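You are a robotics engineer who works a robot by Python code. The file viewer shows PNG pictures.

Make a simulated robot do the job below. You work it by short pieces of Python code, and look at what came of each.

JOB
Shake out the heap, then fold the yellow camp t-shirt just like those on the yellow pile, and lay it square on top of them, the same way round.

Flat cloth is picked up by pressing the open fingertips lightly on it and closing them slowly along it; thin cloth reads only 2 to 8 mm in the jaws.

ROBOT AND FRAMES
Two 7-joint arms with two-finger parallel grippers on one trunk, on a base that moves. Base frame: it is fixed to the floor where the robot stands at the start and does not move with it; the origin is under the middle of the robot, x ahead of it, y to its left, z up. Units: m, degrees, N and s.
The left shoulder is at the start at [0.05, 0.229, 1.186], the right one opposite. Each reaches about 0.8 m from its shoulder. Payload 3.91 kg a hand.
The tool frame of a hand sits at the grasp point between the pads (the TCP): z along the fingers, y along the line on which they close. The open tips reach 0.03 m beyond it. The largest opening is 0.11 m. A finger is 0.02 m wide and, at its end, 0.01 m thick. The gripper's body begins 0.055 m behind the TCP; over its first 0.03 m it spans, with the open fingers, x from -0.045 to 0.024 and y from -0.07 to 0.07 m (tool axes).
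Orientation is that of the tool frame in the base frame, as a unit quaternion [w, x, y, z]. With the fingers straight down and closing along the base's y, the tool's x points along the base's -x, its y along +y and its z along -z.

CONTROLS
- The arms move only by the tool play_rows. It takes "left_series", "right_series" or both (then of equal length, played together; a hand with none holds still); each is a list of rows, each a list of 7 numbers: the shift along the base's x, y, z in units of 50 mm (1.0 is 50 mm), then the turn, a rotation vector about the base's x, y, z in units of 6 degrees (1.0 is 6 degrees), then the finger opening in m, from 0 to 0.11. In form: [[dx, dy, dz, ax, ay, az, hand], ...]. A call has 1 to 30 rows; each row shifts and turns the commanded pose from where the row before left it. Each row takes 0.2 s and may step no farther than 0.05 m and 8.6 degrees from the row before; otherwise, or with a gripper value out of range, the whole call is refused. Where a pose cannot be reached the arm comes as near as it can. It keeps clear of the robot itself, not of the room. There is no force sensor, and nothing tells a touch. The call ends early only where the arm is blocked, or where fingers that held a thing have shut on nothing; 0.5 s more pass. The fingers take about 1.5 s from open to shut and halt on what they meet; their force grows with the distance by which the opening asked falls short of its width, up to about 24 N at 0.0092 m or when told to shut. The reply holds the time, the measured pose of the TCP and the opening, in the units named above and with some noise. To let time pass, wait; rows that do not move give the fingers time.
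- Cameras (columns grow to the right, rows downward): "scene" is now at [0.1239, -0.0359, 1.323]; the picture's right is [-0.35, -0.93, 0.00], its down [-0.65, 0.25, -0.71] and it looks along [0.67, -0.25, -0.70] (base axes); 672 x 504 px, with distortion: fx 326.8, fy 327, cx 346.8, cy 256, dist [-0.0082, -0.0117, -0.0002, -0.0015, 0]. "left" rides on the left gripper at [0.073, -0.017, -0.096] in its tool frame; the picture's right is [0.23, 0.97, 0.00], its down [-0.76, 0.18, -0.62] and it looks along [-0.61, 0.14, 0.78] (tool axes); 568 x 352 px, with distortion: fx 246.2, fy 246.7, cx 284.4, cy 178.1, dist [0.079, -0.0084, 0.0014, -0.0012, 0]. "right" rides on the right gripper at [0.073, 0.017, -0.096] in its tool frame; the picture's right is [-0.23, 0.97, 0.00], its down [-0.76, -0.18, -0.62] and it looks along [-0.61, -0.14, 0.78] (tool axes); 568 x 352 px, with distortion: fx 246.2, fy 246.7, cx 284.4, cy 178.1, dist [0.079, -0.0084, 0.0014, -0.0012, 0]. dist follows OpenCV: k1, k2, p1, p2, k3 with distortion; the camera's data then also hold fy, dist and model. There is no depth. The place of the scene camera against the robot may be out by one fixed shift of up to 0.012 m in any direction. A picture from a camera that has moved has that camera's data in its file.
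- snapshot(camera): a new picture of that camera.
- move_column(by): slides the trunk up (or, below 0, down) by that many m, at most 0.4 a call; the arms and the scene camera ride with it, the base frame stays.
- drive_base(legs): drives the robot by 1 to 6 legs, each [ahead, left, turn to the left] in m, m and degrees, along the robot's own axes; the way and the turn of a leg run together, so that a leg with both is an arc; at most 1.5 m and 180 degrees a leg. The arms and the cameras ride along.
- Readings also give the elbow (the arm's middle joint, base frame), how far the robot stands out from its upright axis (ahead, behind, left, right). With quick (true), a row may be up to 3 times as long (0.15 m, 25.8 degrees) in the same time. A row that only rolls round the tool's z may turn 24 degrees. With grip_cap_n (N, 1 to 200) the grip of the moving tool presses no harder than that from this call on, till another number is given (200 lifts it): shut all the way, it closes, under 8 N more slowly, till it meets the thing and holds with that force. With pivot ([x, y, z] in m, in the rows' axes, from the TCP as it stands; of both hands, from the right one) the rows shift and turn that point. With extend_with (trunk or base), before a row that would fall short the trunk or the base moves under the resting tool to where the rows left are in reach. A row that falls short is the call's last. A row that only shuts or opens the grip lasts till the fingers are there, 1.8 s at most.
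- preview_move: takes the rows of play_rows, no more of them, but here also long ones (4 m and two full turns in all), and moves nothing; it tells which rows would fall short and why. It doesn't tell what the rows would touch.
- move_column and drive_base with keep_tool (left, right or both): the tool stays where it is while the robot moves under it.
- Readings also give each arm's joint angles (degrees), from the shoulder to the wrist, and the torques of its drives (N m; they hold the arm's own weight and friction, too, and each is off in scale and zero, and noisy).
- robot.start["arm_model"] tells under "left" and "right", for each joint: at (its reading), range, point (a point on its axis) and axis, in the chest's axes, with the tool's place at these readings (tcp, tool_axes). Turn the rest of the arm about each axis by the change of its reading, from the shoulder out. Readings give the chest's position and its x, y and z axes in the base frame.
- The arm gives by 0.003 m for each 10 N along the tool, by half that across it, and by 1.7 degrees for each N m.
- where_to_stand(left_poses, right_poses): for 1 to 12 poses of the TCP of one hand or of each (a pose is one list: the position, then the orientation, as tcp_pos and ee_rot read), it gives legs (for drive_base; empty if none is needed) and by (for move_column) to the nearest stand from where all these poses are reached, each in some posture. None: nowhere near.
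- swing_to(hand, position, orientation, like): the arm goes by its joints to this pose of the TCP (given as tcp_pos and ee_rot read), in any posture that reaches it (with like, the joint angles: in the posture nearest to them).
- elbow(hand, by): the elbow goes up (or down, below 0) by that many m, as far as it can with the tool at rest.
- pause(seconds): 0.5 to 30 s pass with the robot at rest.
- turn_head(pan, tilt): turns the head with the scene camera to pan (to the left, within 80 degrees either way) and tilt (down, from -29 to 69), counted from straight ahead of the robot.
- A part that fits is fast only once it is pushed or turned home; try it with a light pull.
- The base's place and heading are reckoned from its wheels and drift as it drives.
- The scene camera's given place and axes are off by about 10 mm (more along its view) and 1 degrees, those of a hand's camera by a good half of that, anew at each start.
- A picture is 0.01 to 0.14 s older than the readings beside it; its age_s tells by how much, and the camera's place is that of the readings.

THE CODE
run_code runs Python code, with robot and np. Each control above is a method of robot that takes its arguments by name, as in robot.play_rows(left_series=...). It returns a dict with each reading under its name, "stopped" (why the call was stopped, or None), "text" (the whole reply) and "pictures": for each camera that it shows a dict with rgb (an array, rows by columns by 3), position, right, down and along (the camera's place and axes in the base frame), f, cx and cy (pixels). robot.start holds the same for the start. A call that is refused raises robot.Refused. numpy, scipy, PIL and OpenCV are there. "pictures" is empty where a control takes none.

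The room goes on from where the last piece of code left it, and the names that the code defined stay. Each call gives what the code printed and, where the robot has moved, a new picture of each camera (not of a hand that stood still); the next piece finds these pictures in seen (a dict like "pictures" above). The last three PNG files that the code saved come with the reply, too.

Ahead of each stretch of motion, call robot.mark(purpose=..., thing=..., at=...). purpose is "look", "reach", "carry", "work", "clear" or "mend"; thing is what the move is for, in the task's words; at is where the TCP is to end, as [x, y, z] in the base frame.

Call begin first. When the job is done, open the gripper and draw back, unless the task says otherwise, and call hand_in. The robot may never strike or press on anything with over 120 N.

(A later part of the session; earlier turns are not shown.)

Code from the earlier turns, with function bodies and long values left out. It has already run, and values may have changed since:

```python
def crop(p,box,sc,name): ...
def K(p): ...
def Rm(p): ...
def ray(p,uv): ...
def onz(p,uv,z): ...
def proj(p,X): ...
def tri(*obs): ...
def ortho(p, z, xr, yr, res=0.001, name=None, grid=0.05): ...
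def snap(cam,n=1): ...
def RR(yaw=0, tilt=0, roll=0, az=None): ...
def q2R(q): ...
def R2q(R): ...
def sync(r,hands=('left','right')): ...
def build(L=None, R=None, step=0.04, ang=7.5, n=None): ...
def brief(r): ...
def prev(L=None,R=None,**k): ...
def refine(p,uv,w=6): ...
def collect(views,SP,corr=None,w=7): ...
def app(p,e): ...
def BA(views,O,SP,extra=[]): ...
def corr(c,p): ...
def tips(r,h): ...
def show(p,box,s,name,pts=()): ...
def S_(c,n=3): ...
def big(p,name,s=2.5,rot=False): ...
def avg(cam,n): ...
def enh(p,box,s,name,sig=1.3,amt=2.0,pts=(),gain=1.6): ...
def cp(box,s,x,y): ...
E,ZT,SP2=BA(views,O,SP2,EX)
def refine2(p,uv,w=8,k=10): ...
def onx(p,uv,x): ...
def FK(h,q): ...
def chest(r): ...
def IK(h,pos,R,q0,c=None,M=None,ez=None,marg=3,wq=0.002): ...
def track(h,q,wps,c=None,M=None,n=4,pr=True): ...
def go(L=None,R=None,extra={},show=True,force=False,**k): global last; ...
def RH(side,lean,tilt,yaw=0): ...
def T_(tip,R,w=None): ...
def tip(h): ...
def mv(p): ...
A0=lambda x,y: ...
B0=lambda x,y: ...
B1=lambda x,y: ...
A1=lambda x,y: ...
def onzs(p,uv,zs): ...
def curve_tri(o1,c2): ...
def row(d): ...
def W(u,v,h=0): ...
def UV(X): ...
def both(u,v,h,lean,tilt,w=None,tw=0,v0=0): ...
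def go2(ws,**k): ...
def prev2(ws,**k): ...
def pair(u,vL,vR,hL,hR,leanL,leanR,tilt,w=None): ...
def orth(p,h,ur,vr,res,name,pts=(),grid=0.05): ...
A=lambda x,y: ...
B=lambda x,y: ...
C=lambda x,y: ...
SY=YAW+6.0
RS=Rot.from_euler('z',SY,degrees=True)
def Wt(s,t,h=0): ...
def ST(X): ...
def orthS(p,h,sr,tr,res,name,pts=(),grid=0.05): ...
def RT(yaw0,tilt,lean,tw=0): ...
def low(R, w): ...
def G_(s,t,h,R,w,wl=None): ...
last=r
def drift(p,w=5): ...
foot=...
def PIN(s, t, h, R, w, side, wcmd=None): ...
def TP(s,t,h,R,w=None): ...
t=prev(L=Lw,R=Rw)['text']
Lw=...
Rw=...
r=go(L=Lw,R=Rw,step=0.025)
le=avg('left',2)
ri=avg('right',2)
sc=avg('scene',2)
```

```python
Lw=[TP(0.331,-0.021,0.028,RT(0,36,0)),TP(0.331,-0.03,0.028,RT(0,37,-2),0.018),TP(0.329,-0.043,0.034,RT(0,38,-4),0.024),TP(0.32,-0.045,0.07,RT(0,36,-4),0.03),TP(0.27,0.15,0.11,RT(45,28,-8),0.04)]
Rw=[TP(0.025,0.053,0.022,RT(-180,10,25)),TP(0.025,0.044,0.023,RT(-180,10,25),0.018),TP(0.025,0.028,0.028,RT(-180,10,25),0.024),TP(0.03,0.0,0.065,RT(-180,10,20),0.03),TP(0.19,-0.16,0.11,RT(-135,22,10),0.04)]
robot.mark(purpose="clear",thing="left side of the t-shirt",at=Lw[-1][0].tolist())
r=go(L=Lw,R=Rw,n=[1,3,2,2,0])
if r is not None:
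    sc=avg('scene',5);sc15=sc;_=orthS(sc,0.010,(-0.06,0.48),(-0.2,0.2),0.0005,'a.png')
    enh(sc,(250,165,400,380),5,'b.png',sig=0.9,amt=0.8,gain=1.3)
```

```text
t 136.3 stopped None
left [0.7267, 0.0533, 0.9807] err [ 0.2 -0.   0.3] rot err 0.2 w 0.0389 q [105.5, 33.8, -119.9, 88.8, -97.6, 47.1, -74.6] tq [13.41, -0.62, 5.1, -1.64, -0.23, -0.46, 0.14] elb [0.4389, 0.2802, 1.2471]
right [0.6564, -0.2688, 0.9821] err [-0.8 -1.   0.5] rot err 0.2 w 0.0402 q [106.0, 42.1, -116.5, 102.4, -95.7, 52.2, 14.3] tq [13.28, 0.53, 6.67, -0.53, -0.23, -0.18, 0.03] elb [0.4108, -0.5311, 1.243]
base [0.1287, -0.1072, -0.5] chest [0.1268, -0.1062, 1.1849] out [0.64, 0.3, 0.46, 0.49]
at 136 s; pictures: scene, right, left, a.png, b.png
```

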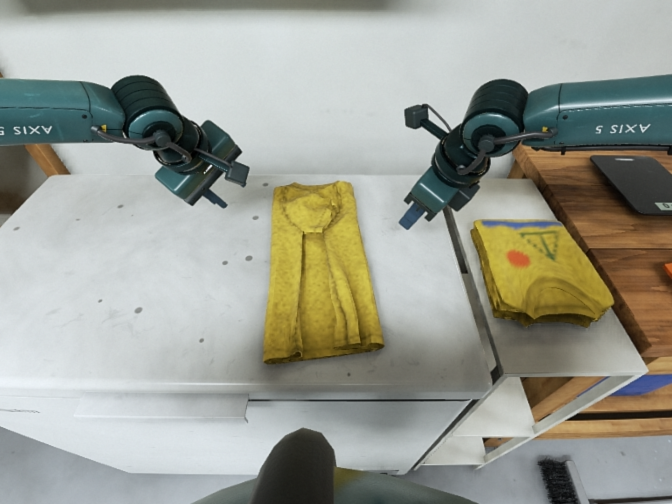

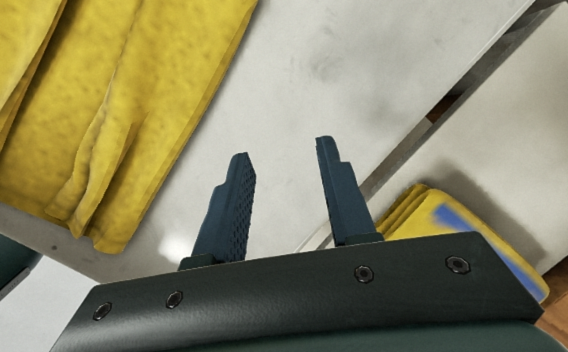

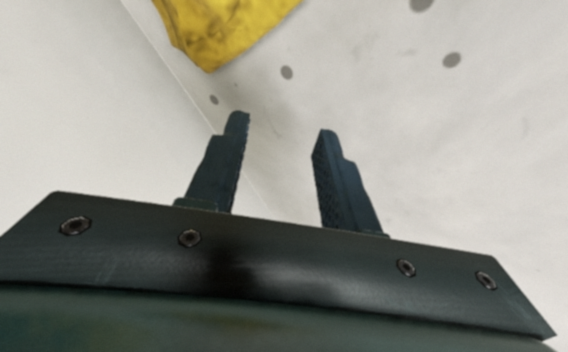

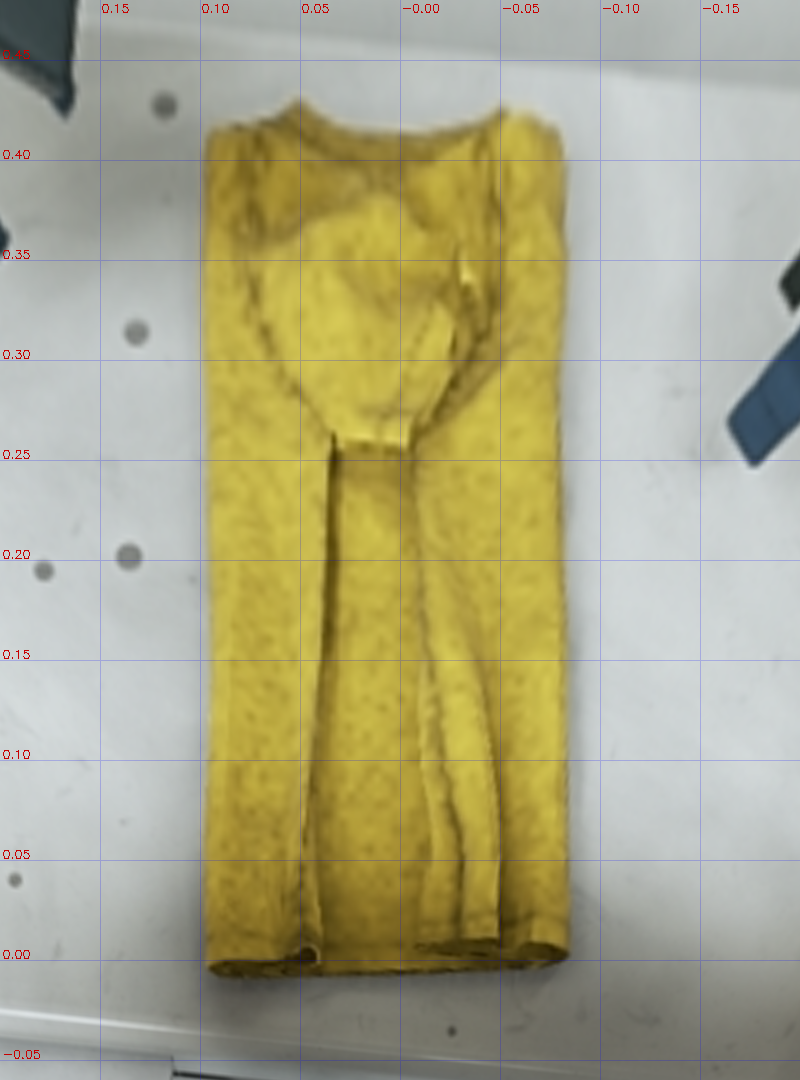

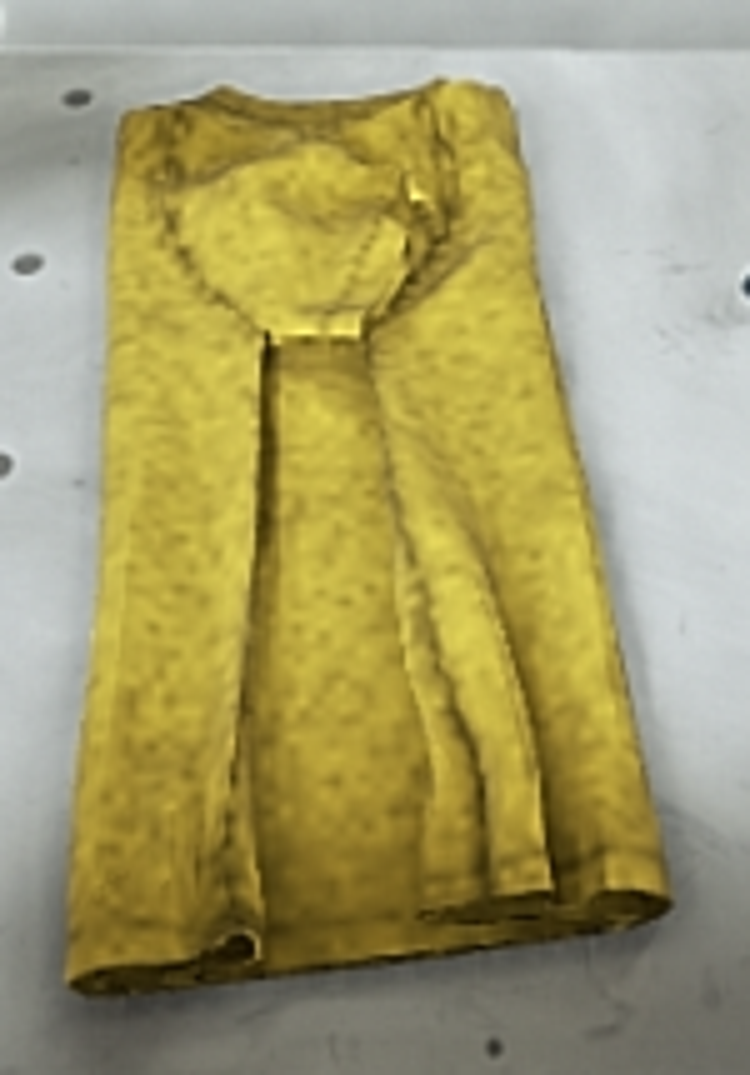

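```python
def PINs(X,R,w,dirv,wcmd=None):
    # X: where the lowest corner of the pad edge of the finger on the side dirv is to be (base frame)
    y=R.apply([0,1,0]);sg=np.sign(y@np.array(dirv));drop=abs(R.apply([1,0,0])[2])*0.01
    return T_(np.array(X)+[0,0,drop]-y*sg*w/2,R,w if wcmd is None else wcmd)
def RHs(side,lean,tilt,tw=0): return RH(side,lean,tilt,SY+tw)
Lw=[PINs(Wt(0.026,0.018,0.04),RHs('left',0,7),0.034,[1,0,0]),PINs(Wt(0.026,0.018,0.004),RHs('left',0,7),0.034,[1,0,0]),T_(Wt(-0.045,0.04,0.012),RHs('left',0,25,-6),0)]
t=prev(L=Lw)['text']
if 'every row' in t:
    robot.mark(purpose="reach",thing="hem of the t-shirt",at=Lw[1][0].tolist())
    r=go(L=Lw[:1])
    le=avg('left',3)
    _=orthS(le,0.005,(-0.05,0.09),(-0.06,0.12),0.0002,'a.png',pts=foot(Lw[1]),grid=0.02)
```

```text
every row is in reach
t 138.3 stopped None
left [0.4791, -0.0888, 0.9124] err [-0.2  0.1  0.5] rot err 0.3 w 0.0327 q [100.0, 14.2, -115.9, 115.3, -98.5, 66.5, 13.8] tq [10.69, 1.42, 4.29, -0.14, 0.01, -0.27, 0.12] elb [0.4798, 0.181, 1.2289]
right [0.6563, -0.2686, 0.9817] err [-0.9 -0.8  0.1] rot err 0.2 w 0.0402 q [106.0, 42.1, -116.5, 102.4, -95.8, 52.2, 14.5] tq [12.87, 1.31, 6.61, -0.58, -0.22, -0.3, -0.02] elb [0.4108, -0.5311, 1.243]
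base [0.1287, -0.1072, -0.5] chest [0.1269, -0.1063, 1.1851] out [0.56, 0.3, 0.35, 0.49]
at 138 s; pictures: scene, left, a.png
```

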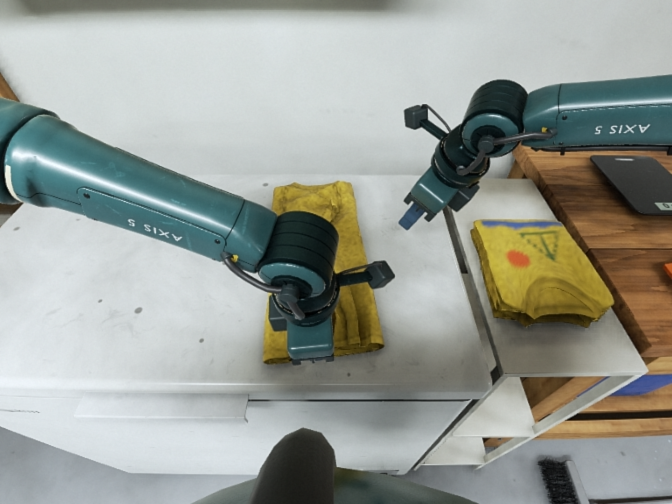

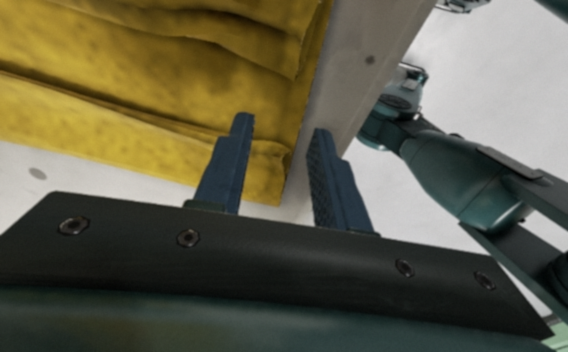

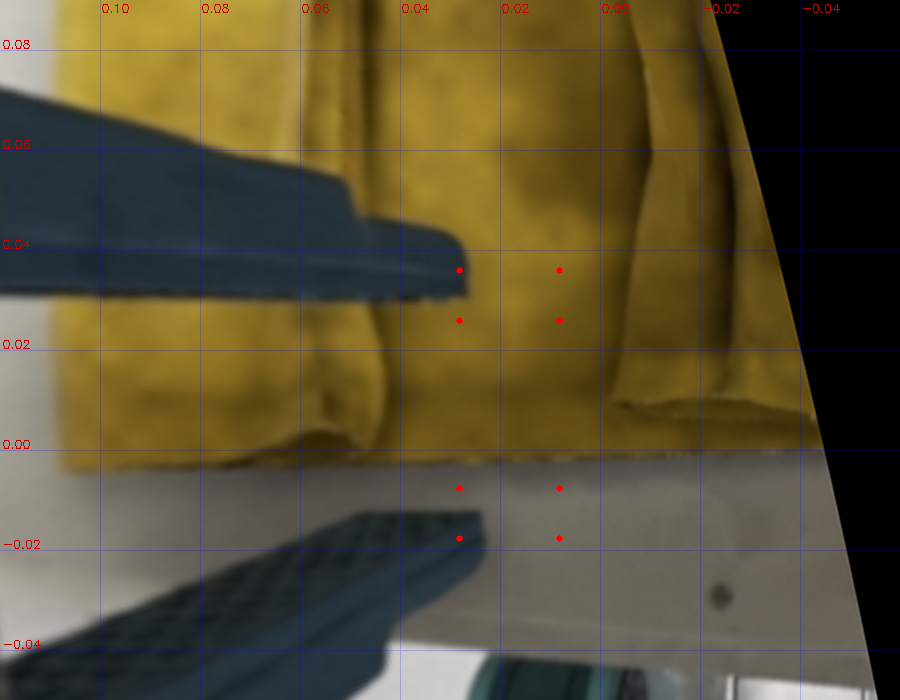

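```python
X=lambda h:Wt(0.026,0.018,h)
Lw=[PINs(X(0.013),RHs('left',0,7),0.034,[1,0,0]),PINs(X(0.0045),RHs('left',0,7),0.034,[1,0,0]),PINs(X(0.0045),RHs('left',0,12),0.008,[1,0,0]),PINs(X(0.005),RHs('left',0,12),0.006,[1,0,0],0.0),None]
r=go(L=Lw,n=[2,2,7,1,2])
robot.mark(purpose="work",thing="slide the folded strip to the lid's front edge",at=Wt(-0.045,0.04,0.04).tolist())
r=go(L=[T_(Wt(0.020,0.018,0.014),RHs('left',0,16)),T_(Wt(0.0,0.023,0.015),RHs('left',0,22,-1.5))],n=[1,2])
le=avg('left',2);sc=avg('scene',2)
_=orthS(sc,0.010,(-0.1,0.46),(-0.2,0.2),0.0006,'a.png');enh(le,(180,0,420,220),4,'b.png',amt=1.2,gain=1.2)
```

```text
t 141.2 stopped None
left [0.4903, -0.0896, 0.8813] err [-0.4 -0.9  3.4] rot err 0.3 w 0.003 q [97.1, 12.0, -120.2, 113.6, -107.9, 64.2, 18.4] tq [9.46, 0.48, 2.21, -0.08, -0.36, -0.2, 0.23] elb [0.4839, 0.169, 1.214]
right [0.6559, -0.2686, 0.9822] err [-1.3 -0.8  0.6] rot err 0.2 w 0.0402 q [105.9, 42.1, -116.5, 102.4, -95.9, 52.1, 14.5] tq [12.85, 1.12, 6.54, -0.73, -0.21, -0.25, -0.01] elb [0.411, -0.531, 1.244]
base [0.1288, -0.1072, -0.5] chest [0.1266, -0.1062, 1.1862] out [0.56, 0.3, 0.34, 0.49]
t 142.3 stopped None
left [0.4629, -0.0842, 0.8872] err [ 0.4 -0.2  0.2] rot err 0.2 w 0.0027 q [98.9, 9.0, -123.1, 124.0, -122.1, 70.3, 34.8] tq [9.44, 0.54, 3.69, 0.44, -0.22, 0.07, 0.19] elb [0.4851, 0.154, 1.2218]
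right [0.6563, -0.2687, 0.9821] err [-0.9 -0.9  0.5] rot err 0.2 w 0.0402 q [106.0, 42.1, -116.5, 102.4, -95.7, 52.3, 14.4] tq [12.9, 1.44, 6.67, -0.61, -0.24, -0.27, -0.02] elb [0.411, -0.5311, 1.243]
base [0.1287, -0.1072, -0.5] chest [0.127, -0.1062, 1.1847] out [0.56, 0.3, 0.33, 0.49]
at 142 s; pictures: scene, left, a.png, b.png
```

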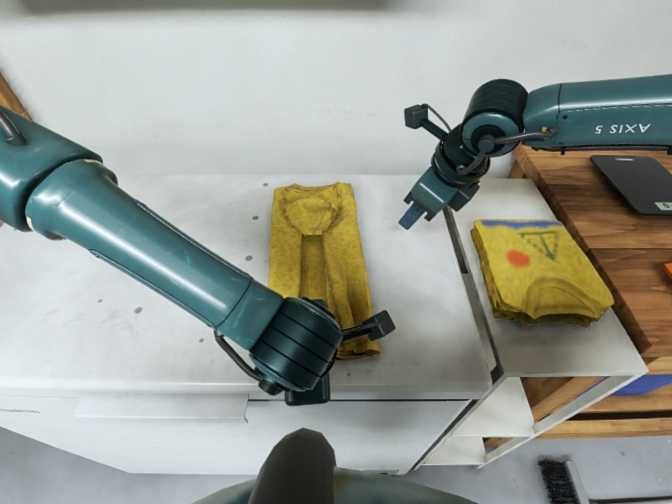

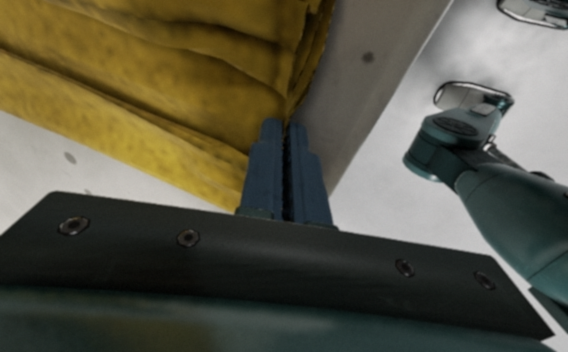

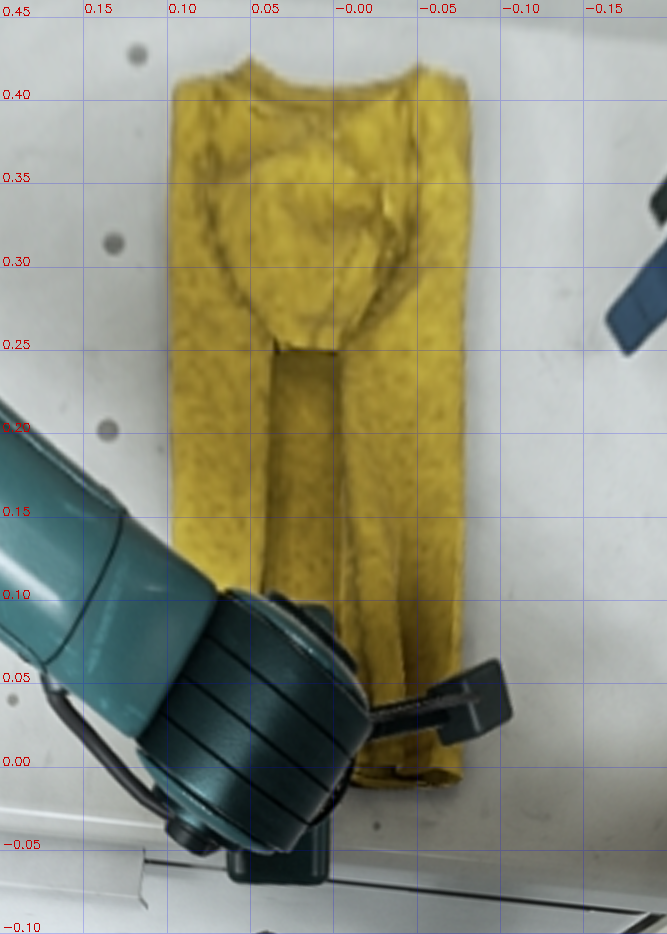

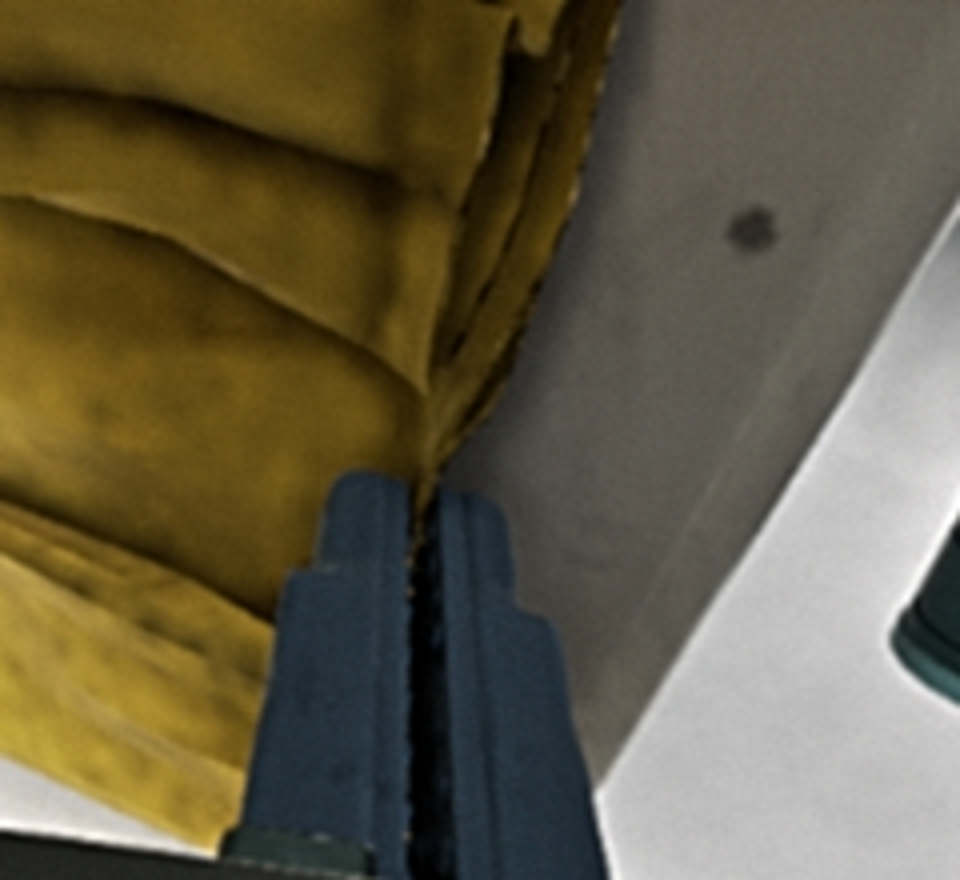

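```python
r=go(L=[T_(Wt(-0.058,0.032,0.013),RHs('left',0,14,-4))],step=0.015)
if r is not None:
    robot.mark(purpose="clear",thing="hem of the t-shirt",at=Wt(0.15,0.15,0.13).tolist())
    r=go(L=[T_(Wt(-0.067,0.032,0.014),RHs('left',0,12,-4),0.018),T_(Wt(-0.078,0.033,0.022),RHs('left',0,10,-4),0.026),T_(Wt(-0.06,0.06,0.07),RHs('left',5,8,-2),0.034),T_(Wt(0.16,0.16,0.11),RHs('left',15,15,20),0.042)],n=[3,2,2,0])
    sc=avg('scene',5);sc16=sc;_=orthS(sc,0.010,(-0.12,0.42),(-0.2,0.2),0.0005,'a.png')
    enh(sc,(250,185,410,420),4,'b.png',sig=0.9,amt=0.8,gain=1.3)
```

```text
t 143.4 stopped None
left [0.4085, -0.0759, 0.8869] err [0.2 0.3 0.6] rot err 0.2 w 0.0027 q [97.5, 10.4, -121.5, 130.3, -117.6, 69.8, 34.1] tq [8.84, 0.5, 3.3, 1.32, -0.18, -0.09, 0.18] elb [0.4849, 0.1609, 1.2148]
right [0.6563, -0.2686, 0.9818] err [-0.9 -0.8  0.2] rot err 0.2 w 0.0402 q [106.0, 42.1, -116.5, 102.4, -95.8, 52.2, 14.4] tq [12.87, 0.66, 6.51, -0.48, -0.2, -0.23, -0.01] elb [0.411, -0.5311, 1.243]
base [0.1287, -0.1072, -0.5] chest [0.1269, -0.1061, 1.1848] out [0.56, 0.3, 0.34, 0.49]
t 146.9 stopped None
left [0.6207, 0.0615, 0.9828] err [0.2 0.2 0.6] rot err 0.2 w 0.0429 q [108.7, 45.1, -118.2, 109.9, -97.0, 55.6, -3.7] tq [10.84, -1.29, 4.93, -0.28, -0.24, -0.48, 0.23] elb [0.4001, 0.3289, 1.2502]
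right [0.6563, -0.2686, 0.9819] err [-0.9 -0.8  0.3] rot err 0.2 w 0.0402 q [106.0, 42.1, -116.5, 102.4, -95.8, 52.2, 14.4] tq [12.97, 1.14, 6.49, -0.65, -0.21, -0.24, 0.0] elb [0.411, -0.5311, 1.243]
base [0.1287, -0.1072, -0.5] chest [0.1269, -0.1062, 1.1848] out [0.56, 0.3, 0.5, 0.49]
at 147 s; pictures: scene, left, a.png, b.png
```

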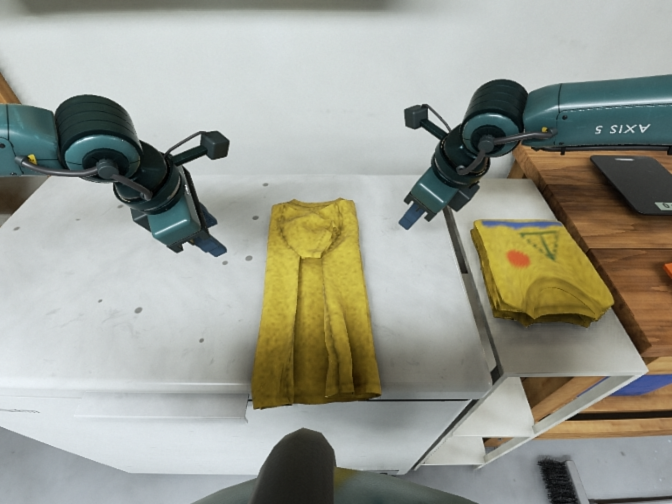

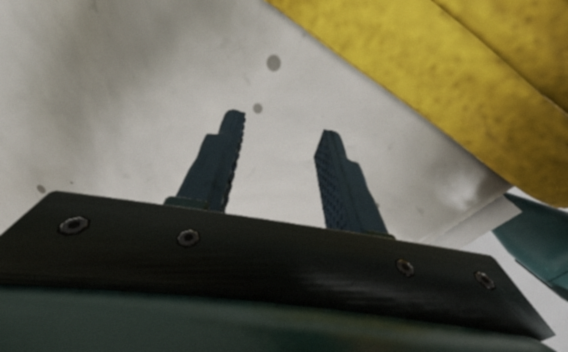

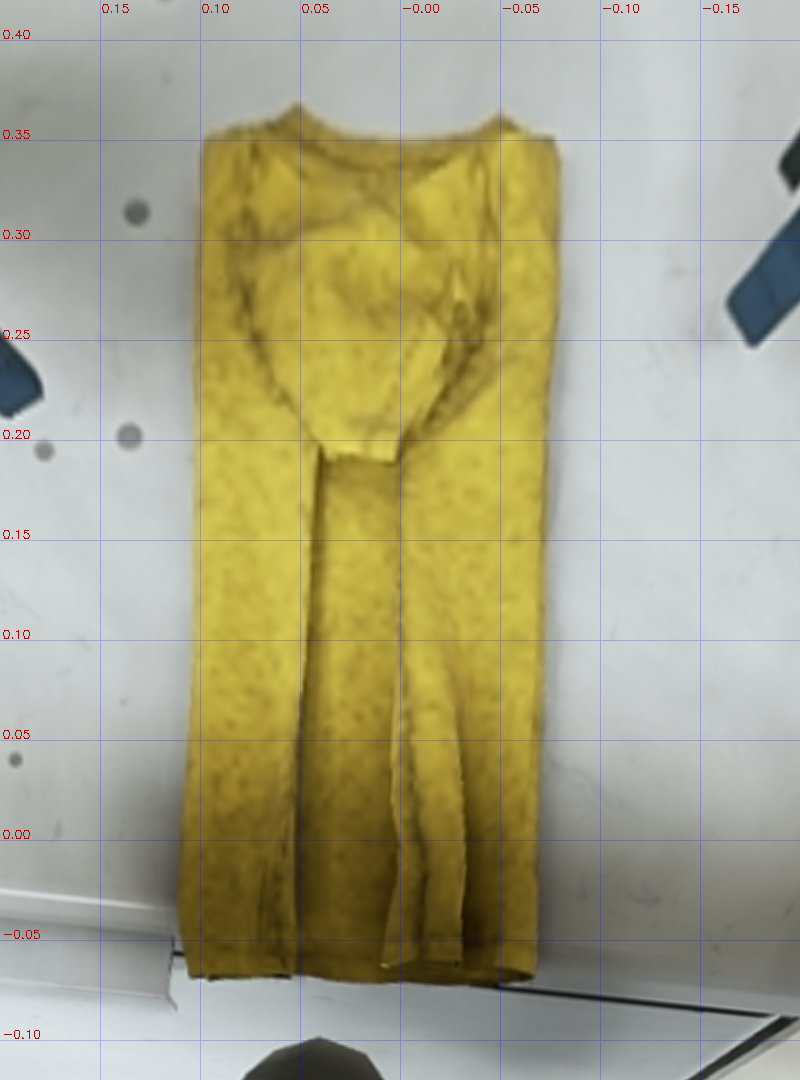

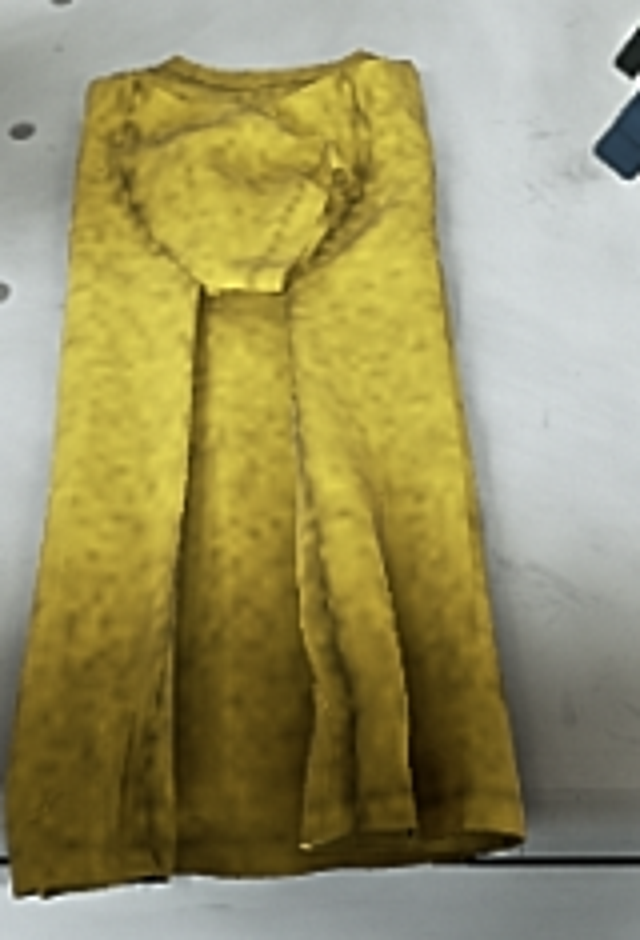

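```python
al=40;dL=RS.apply([np.cos(np.radians(al)),np.sin(np.radians(al)),0]);dR=RS.apply([np.cos(np.radians(al)),-np.sin(np.radians(al)),0])
def RC(side,a,tilt,lean=33): return RHs(side,lean,tilt,a if side=='left' else -a)
def cornerw(side,Xin,h,tilt,w,wc=None):
    d=dL if side=='left' else dR
    return PINs(np.array(Xin)+[0,0,h],RC(side,al,tilt),w,-d,wc)
XL=Wt(0.345,0.099)-0.033*dL+RS.apply([0.003,-0.003,0]);XR=Wt(0.345,-0.079)-0.033*dR+RS.apply([0.003,0.003,0])
print(ST(XL),ST(XR))
arc=[(0.30,0.05,32,-5),(0.24,0.115,18,5),(0.14,0.15,0,15),(0.04,0.115,-20,22),(-0.012,0.062,-34,25),(-0.028,0.035,-40,25)]
def arcw(a):
    s,h,aa,tl=a;f=(0.32-s)/0.35;tc=0.010+0.0095*f
    return TP(s,tc+0.066,h,RC('left',aa,tl)),TP(s,tc-0.066,h,RC('right',aa,tl))
Lw=[cornerw('left',XL,0.05,-9,0.042),cornerw('left',XL,0.008,-9,0.042),cornerw('left',XL,0.008,-14,0.008,0.0)]+[arcw(a)[0] for a in arc]
Rw=[cornerw('right',XR,0.05,-9,0.042),cornerw('right',XR,0.012,-9,0.042),cornerw('right',XR,0.012,-14,0.008,0.0)]+[arcw(a)[1] for a in arc]
t=prev(L=Lw,R=Rw)['text']
_=track('left',last['left_joint angles'],Lw);_=track('right',last['right_joint angles'],Rw)
if 'every row' in t:
    robot.mark(purpose="reach",thing="shoulder corners of the t-shirt",at=Lw[1][0].tolist())
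    r=go(L=Lw[:1],R=Rw[:1])
    le=avg('left',3);ri=avg('right',3)
    _=orthS(le,0.010,(0.27,0.39),(0.02,0.16),0.0002,'a.png',pts=foot(Lw[1]),grid=0.02)
    _=orthS(ri,0.014,(0.27,0.39),(-0.14,0.0),0.0002,'b.png',pts=foot(Rw[1]),grid=0.02)
```

```text
[0.3227 0.0748 0.    ] [ 0.3227 -0.0548  0.    ]
every row is in reach
   [0.803 0.004 0.921] [ 81.6  17.7 -96.   40.8 -63.   53.4 -33.4] (0, 0) elb [0.476 0.197 1.139] wr [0.753 0.098 1.079]
   [0.803 0.004 0.879] [ 77.   14.6 -94.9  34.2 -62.1  51.8 -38.7] (0, 0) elb [0.475 0.181 1.114] wr [0.753 0.098 1.037]
   [ 0.792 -0.006  0.881] [ 76.4  14.7 -93.4  34.6 -59.7  54.6 -37.9] (0, 0) elb [0.474 0.181 1.112] wr [0.752 0.097 1.036]
   [ 0.765 -0.008  0.919] [ 82.9  24.3 -98.6  57.6 -67.8  49.3 -31.4] (0, 0) elb [0.466 0.232 1.146] wr [0.72  0.086 1.078]
   [ 0.705 -0.008  0.984] [  92.1   35.9 -100.8   83.1  -75.6   49.   -30.2] (0, 0) elb [0.441 0.288 1.191] wr [0.657 0.085 1.143]
   [ 0.605 -0.007  1.018] [  96.8   49.1 -100.8  109.4  -82.1   47.7  -35.6] (0, 0) elb [0.395 0.344 1.207] wr [0.562 0.096 1.172]
   [ 0.508 -0.004  0.983] [  91.6   59.1 -103.3  126.1  -86.1   41.9  -52.9] (0, 0) elb [0.354 0.378 1.185] wr [0.485 0.113 1.13 ]
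   [ 0.46  -0.003  0.929] [  83.7   61.  -107.3  128.2  -86.1   37.2  -72.5] (0, 0) elb [0.344 0.384 1.161] wr [0.459 0.121 1.073]
   [ 0.446 -0.003  0.902] [  80.1   59.7 -108.7  126.   -83.9   36.7  -82.2] (0, 0) elb [0.347 0.38  1.149] wr [0.458 0.12  1.046]
   [ 0.807 -0.182  0.921] [ 80.5   9.7 -92.9  31.2 -63.7  56.6 -37.6] (0, 0) elb [ 0.481 -0.369  1.133] wr [ 0.762 -0.279  1.078]
   [ 0.807 -0.182  0.883] [ 76.5   5.5 -91.6  22.4 -62.5  55.9 -44. ] (0, 0) elb [ 0.478 -0.346  1.112] wr [ 0.762 -0.279  1.04 ]
   [ 0.796 -0.173  0.885] [ 76.1   5.8 -90.3  23.1 -60.5  58.7 -42.7] (0, 0) elb [ 0.478 -0.348  1.11 ] wr [ 0.761 -0.278  1.04 ]
   [ 0.769 -0.17   0.919] [ 81.6  18.1 -96.   51.6 -68.5  51.7 -33.9] (0, 0) elb [ 0.473 -0.414  1.139] wr [ 0.728 -0.267  1.078]
   [ 0.709 -0.17   0.984] [ 90.4  30.1 -98.4  78.9 -75.9  50.6 -31.5] (0, 0) elb [ 0.454 -0.475  1.184] wr [ 0.666 -0.265  1.143]
   [ 0.609 -0.171  1.018] [ 95.   42.7 -98.6 106.  -82.5  48.5 -35.4] (0, 0) elb [ 0.416 -0.532  1.203] wr [ 0.571 -0.276  1.172]
   [ 0.513 -0.173  0.983] [  90.    51.4 -101.1  123.   -87.3   42.5  -50.6] (0, 0) elb [ 0.384 -0.566  1.181] wr [ 0.495 -0.291  1.13 ]
   [ 0.464 -0.174  0.929] [  82.4   52.9 -105.   125.3  -87.9   38.   -68.7] (0, 0) elb [ 0.375 -0.572  1.153] wr [ 0.469 -0.297  1.073]
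   [ 0.45  -0.174  0.902] [  78.9   51.6 -106.4  123.2  -85.7   37.6  -78.3] (0, 0) elb [ 0.378 -0.567  1.14 ] wr [ 0.468 -0.296  1.046]
t 148.9 stopped None
left [0.8034, 0.0041, 0.9208] err [ 0.6 -0.1 -0.3] rot err 0.0 w 0.0429 q [81.8, 17.5, -96.8, 40.5, -62.1, 53.2, -33.7] tq [16.18, 0.14, 3.16, -0.01, 0.4, -0.48, 0.12] elb [0.4762, 0.1959, 1.1402]
right [0.806, -0.1822, 0.9206] err [-1.3 -0.1 -0.5] rot err 0.1 w 0.0432 q [81.0, 10.2, -95.1, 32.2, -61.6, 55.9, -37.6] tq [17.98, 2.4, 3.75, 0.24, 0.23, -0.31, 0.02] elb [0.481, -0.3718, 1.1349]
base [0.1287, -0.1072, -0.5] chest [0.1271, -0.106, 1.1848] out [0.73, 0.3, 0.36, 0.32]
at 149 s; pictures: scene, right, left, a.png, b.png
```

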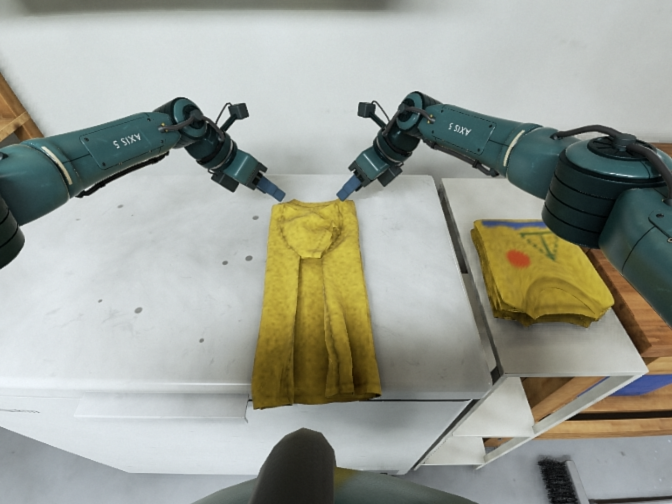

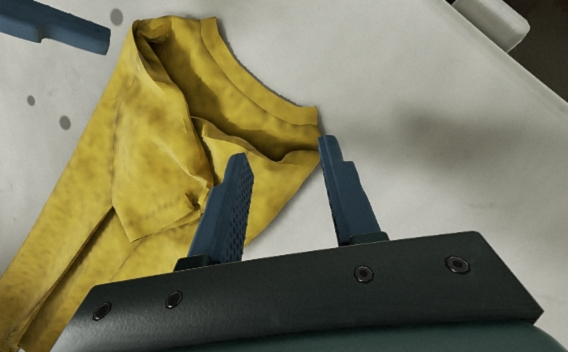

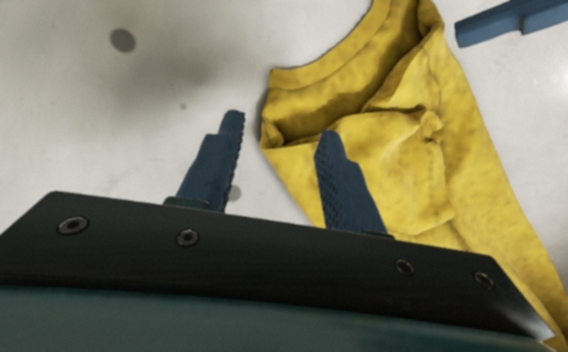

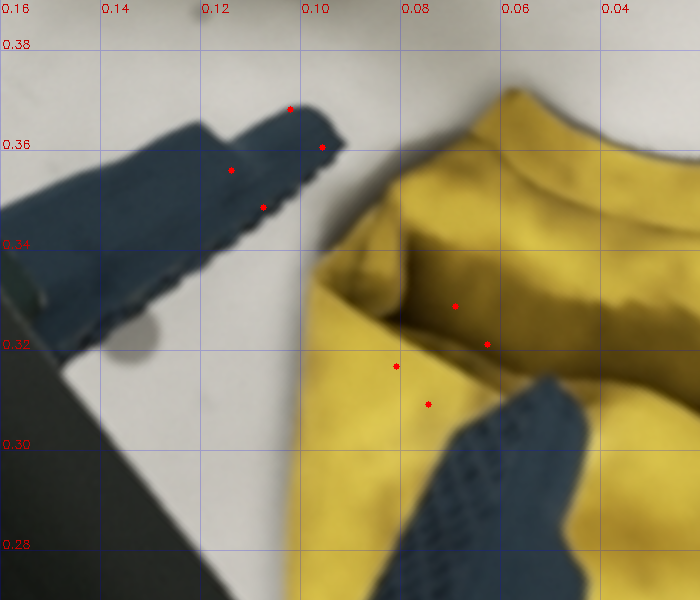

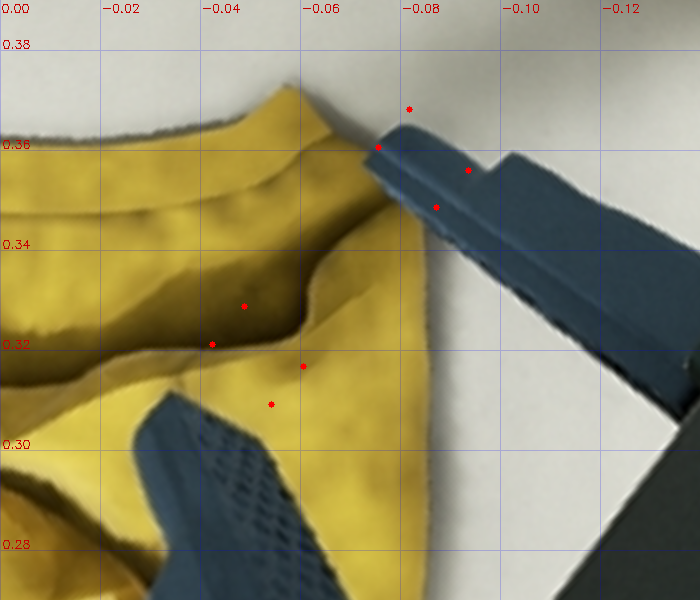

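```python
XL=Wt(0.311,0.076);XR=Wt(0.318,-0.061)
Lw=[cornerw('left',XL,0.02,-10,0.043),cornerw('left',XL,0.008,-10,0.043)]
Rw=[cornerw('right',XR,0.023,-10,0.047),cornerw('right',XR,0.011,-10,0.047)]
r=go(L=Lw,R=Rw,n=[2,2])
if r is not None:
    for h in('left','right'): print(h,'tips over lid mm',((tips(r,h)[:,2]-ZT)*1000).round(1))
    le=avg('left',1);ri=avg('right',1)
    enh(le,(170,40,400,220),4,'a.png',amt=1.2,gain=1.2);enh(ri,(170,60,400,240),4,'b.png',sig=0.9,amt=0.8,gain=1.2)
```

```text
t 150.3 stopped None
left [0.7917, 0.0054, 0.8832] err [ 0.  -0.3  4.6] rot err 0.6 w 0.0429 q [77.7, 18.0, -96.4, 40.8, -62.3, 50.0, -35.5] tq [12.47, 0.92, 1.3, 1.01, 0.14, -0.04, 0.28] elb [0.472, 0.1981, 1.1189]
right [0.804, -0.1914, 0.8889] err [-1.  -1.2  7.7] rot err 0.6 w 0.0462 q [77.1, 8.2, -93.4, 25.9, -60.4, 55.5, -43.4] tq [10.04, 1.68, 0.65, 0.24, -0.34, -0.01, 0.13] elb [0.478, -0.361, 1.1151]
base [0.1287, -0.1072, -0.5] chest [0.1247, -0.1062, 1.185] out [0.73, 0.3, 0.37, 0.31]
left tips over lid mm [ 5.3 16.1  3.7 14.5 12.4 23.2 14.  24.8]
right tips over lid mm [18.4 29.3 20.1 30.9 10.8 21.6  9.1 20. ]
at 150 s; pictures: scene, right, left, a.png, b.png
```

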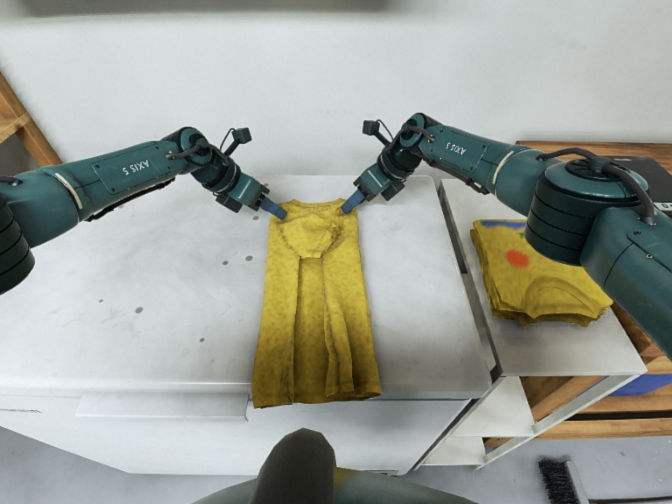

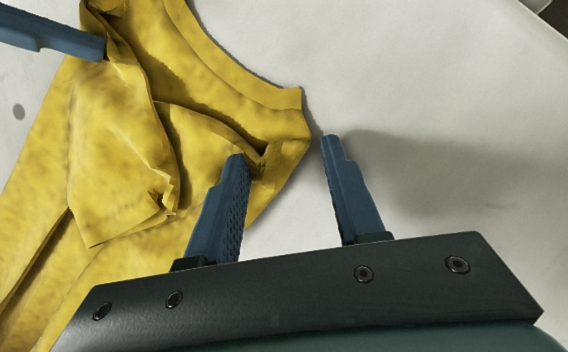

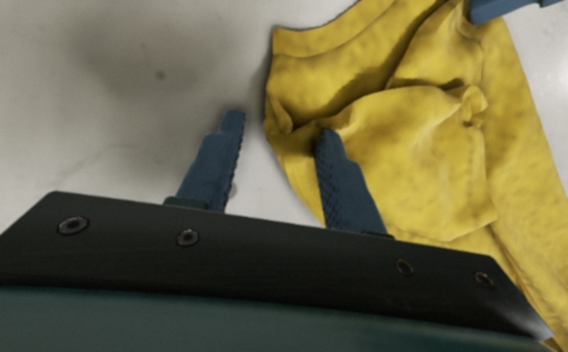

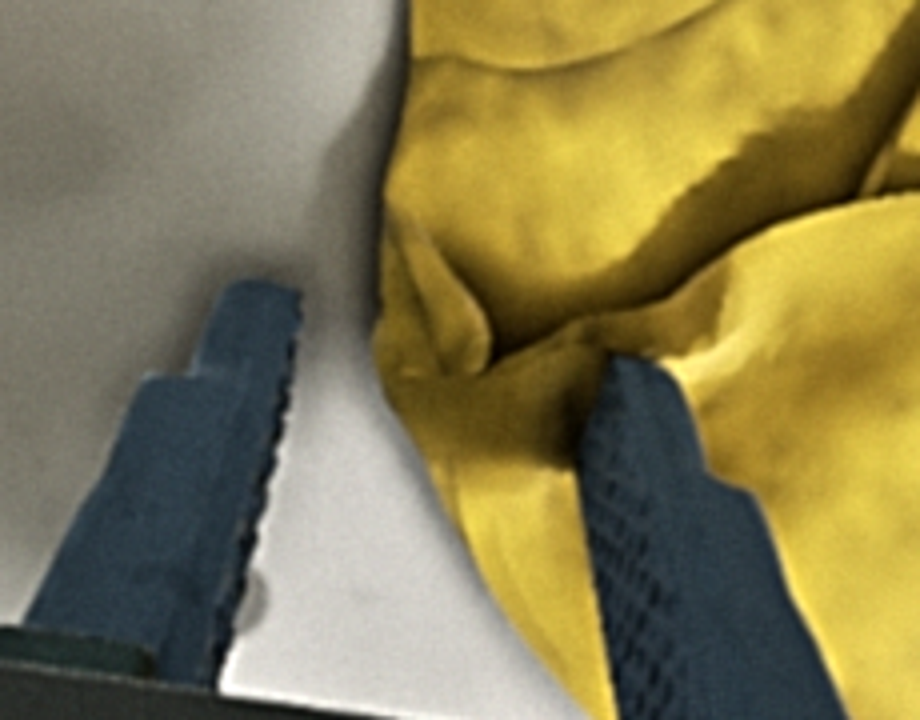

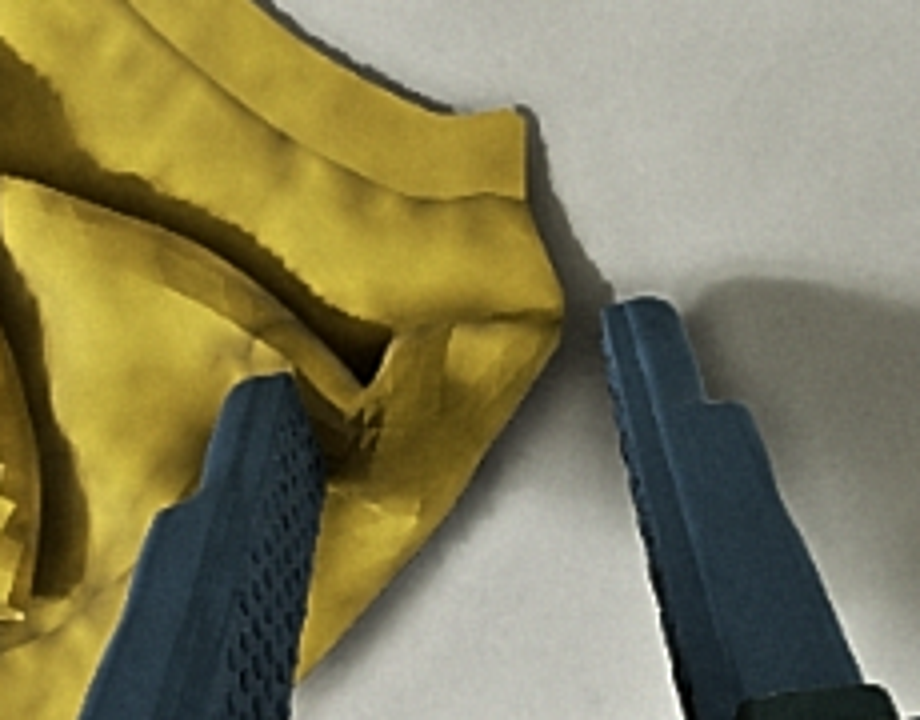

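```python
Lw=[cornerw('left',XL,0.008,-14,0.012),cornerw('left',XL,0.009,-14,0.008,0.0),None]
Rw=[cornerw('right',XR,0.012,-13,0.012),cornerw('right',XR,0.013,-13,0.008,0.0),None]
r=go(L=Lw,R=Rw,n=[8,1,2])
if r is not None:
    print(ST(tip('left')),ST(tip('right')))
    robot.mark(purpose="work",thing="fold the t-shirt in half, collar onto the hem",at=Wt(-0.03,0.085,0.06).tolist())
    r=go(L=[TP(0.300,0.079,0.052,RC('left',32,-5))],R=[TP(0.305,-0.063,0.055,RC('right',32,-5))],n=[3])
    le=avg('left',1);ri=avg('right',1);sc=avg('scene',2)
    enh(le,(170,0,450,220),4,'a.png',amt=1.2,gain=1.2);enh(ri,(120,20,400,240),4,'b.png',sig=0.9,amt=0.8,gain=1.2);enh(sc,(240,160,400,290),6,'c.png',sig=0.9,amt=0.8,gain=1.2)
```

```text
t 152.7 stopped None
left [0.7796, -0.0048, 0.8819] err [-0.4 -0.2 -0. ] rot err 0.2 w 0.0062 q [77.3, 18.7, -95.6, 43.0, -60.7, 51.7, -33.5] tq [15.78, 1.11, 2.87, 0.8, 0.24, -0.43, 0.21] elb [0.47, 0.202, 1.1171]
right [0.7901, -0.1801, 0.8865] err [-0.8 -1.1  0.4] rot err 0.2 w 0.0051 q [77.0, 10.7, -93.6, 32.2, -60.2, 55.4, -38.9] tq [15.66, 1.11, 3.22, 0.5, 0.26, 0.09, -0.04] elb [0.476, -0.3738, 1.1142]
base [0.1287, -0.1072, -0.5] chest [0.1268, -0.1063, 1.185] out [0.72, 0.3, 0.37, 0.33]
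[0.314  0.0785 0.0133] [ 0.321  -0.0635  0.0174]
t 153.8 stopped None
left [0.765, -0.0062, 0.9211] err [-0.1 -0.3 -0.2] rot err 0.1 w 0.0062 q [84.3, 24.5, -101.1, 57.9, -65.4, 48.6, -31.9] tq [15.75, 0.31, 4.37, -0.09, 0.15, -0.59, 0.17] elb [0.466, 0.233, 1.1521]
right [0.7723, -0.1789, 0.9244] err [-2.  -1.1  0.1] rot err 0.2 w 0.0049 q [82.7, 18.7, -97.3, 51.2, -66.3, 51.9, -35.1] tq [16.17, 1.38, 5.63, 0.08, 0.36, -0.2, -0.07] elb [0.4729, -0.417, 1.1439]
base [0.1287, -0.1072, -0.5] chest [0.1271, -0.1063, 1.185] out [0.69, 0.3, 0.41, 0.38]
at 154 s; pictures: scene, right, left, a.png, b.png, c.png
```

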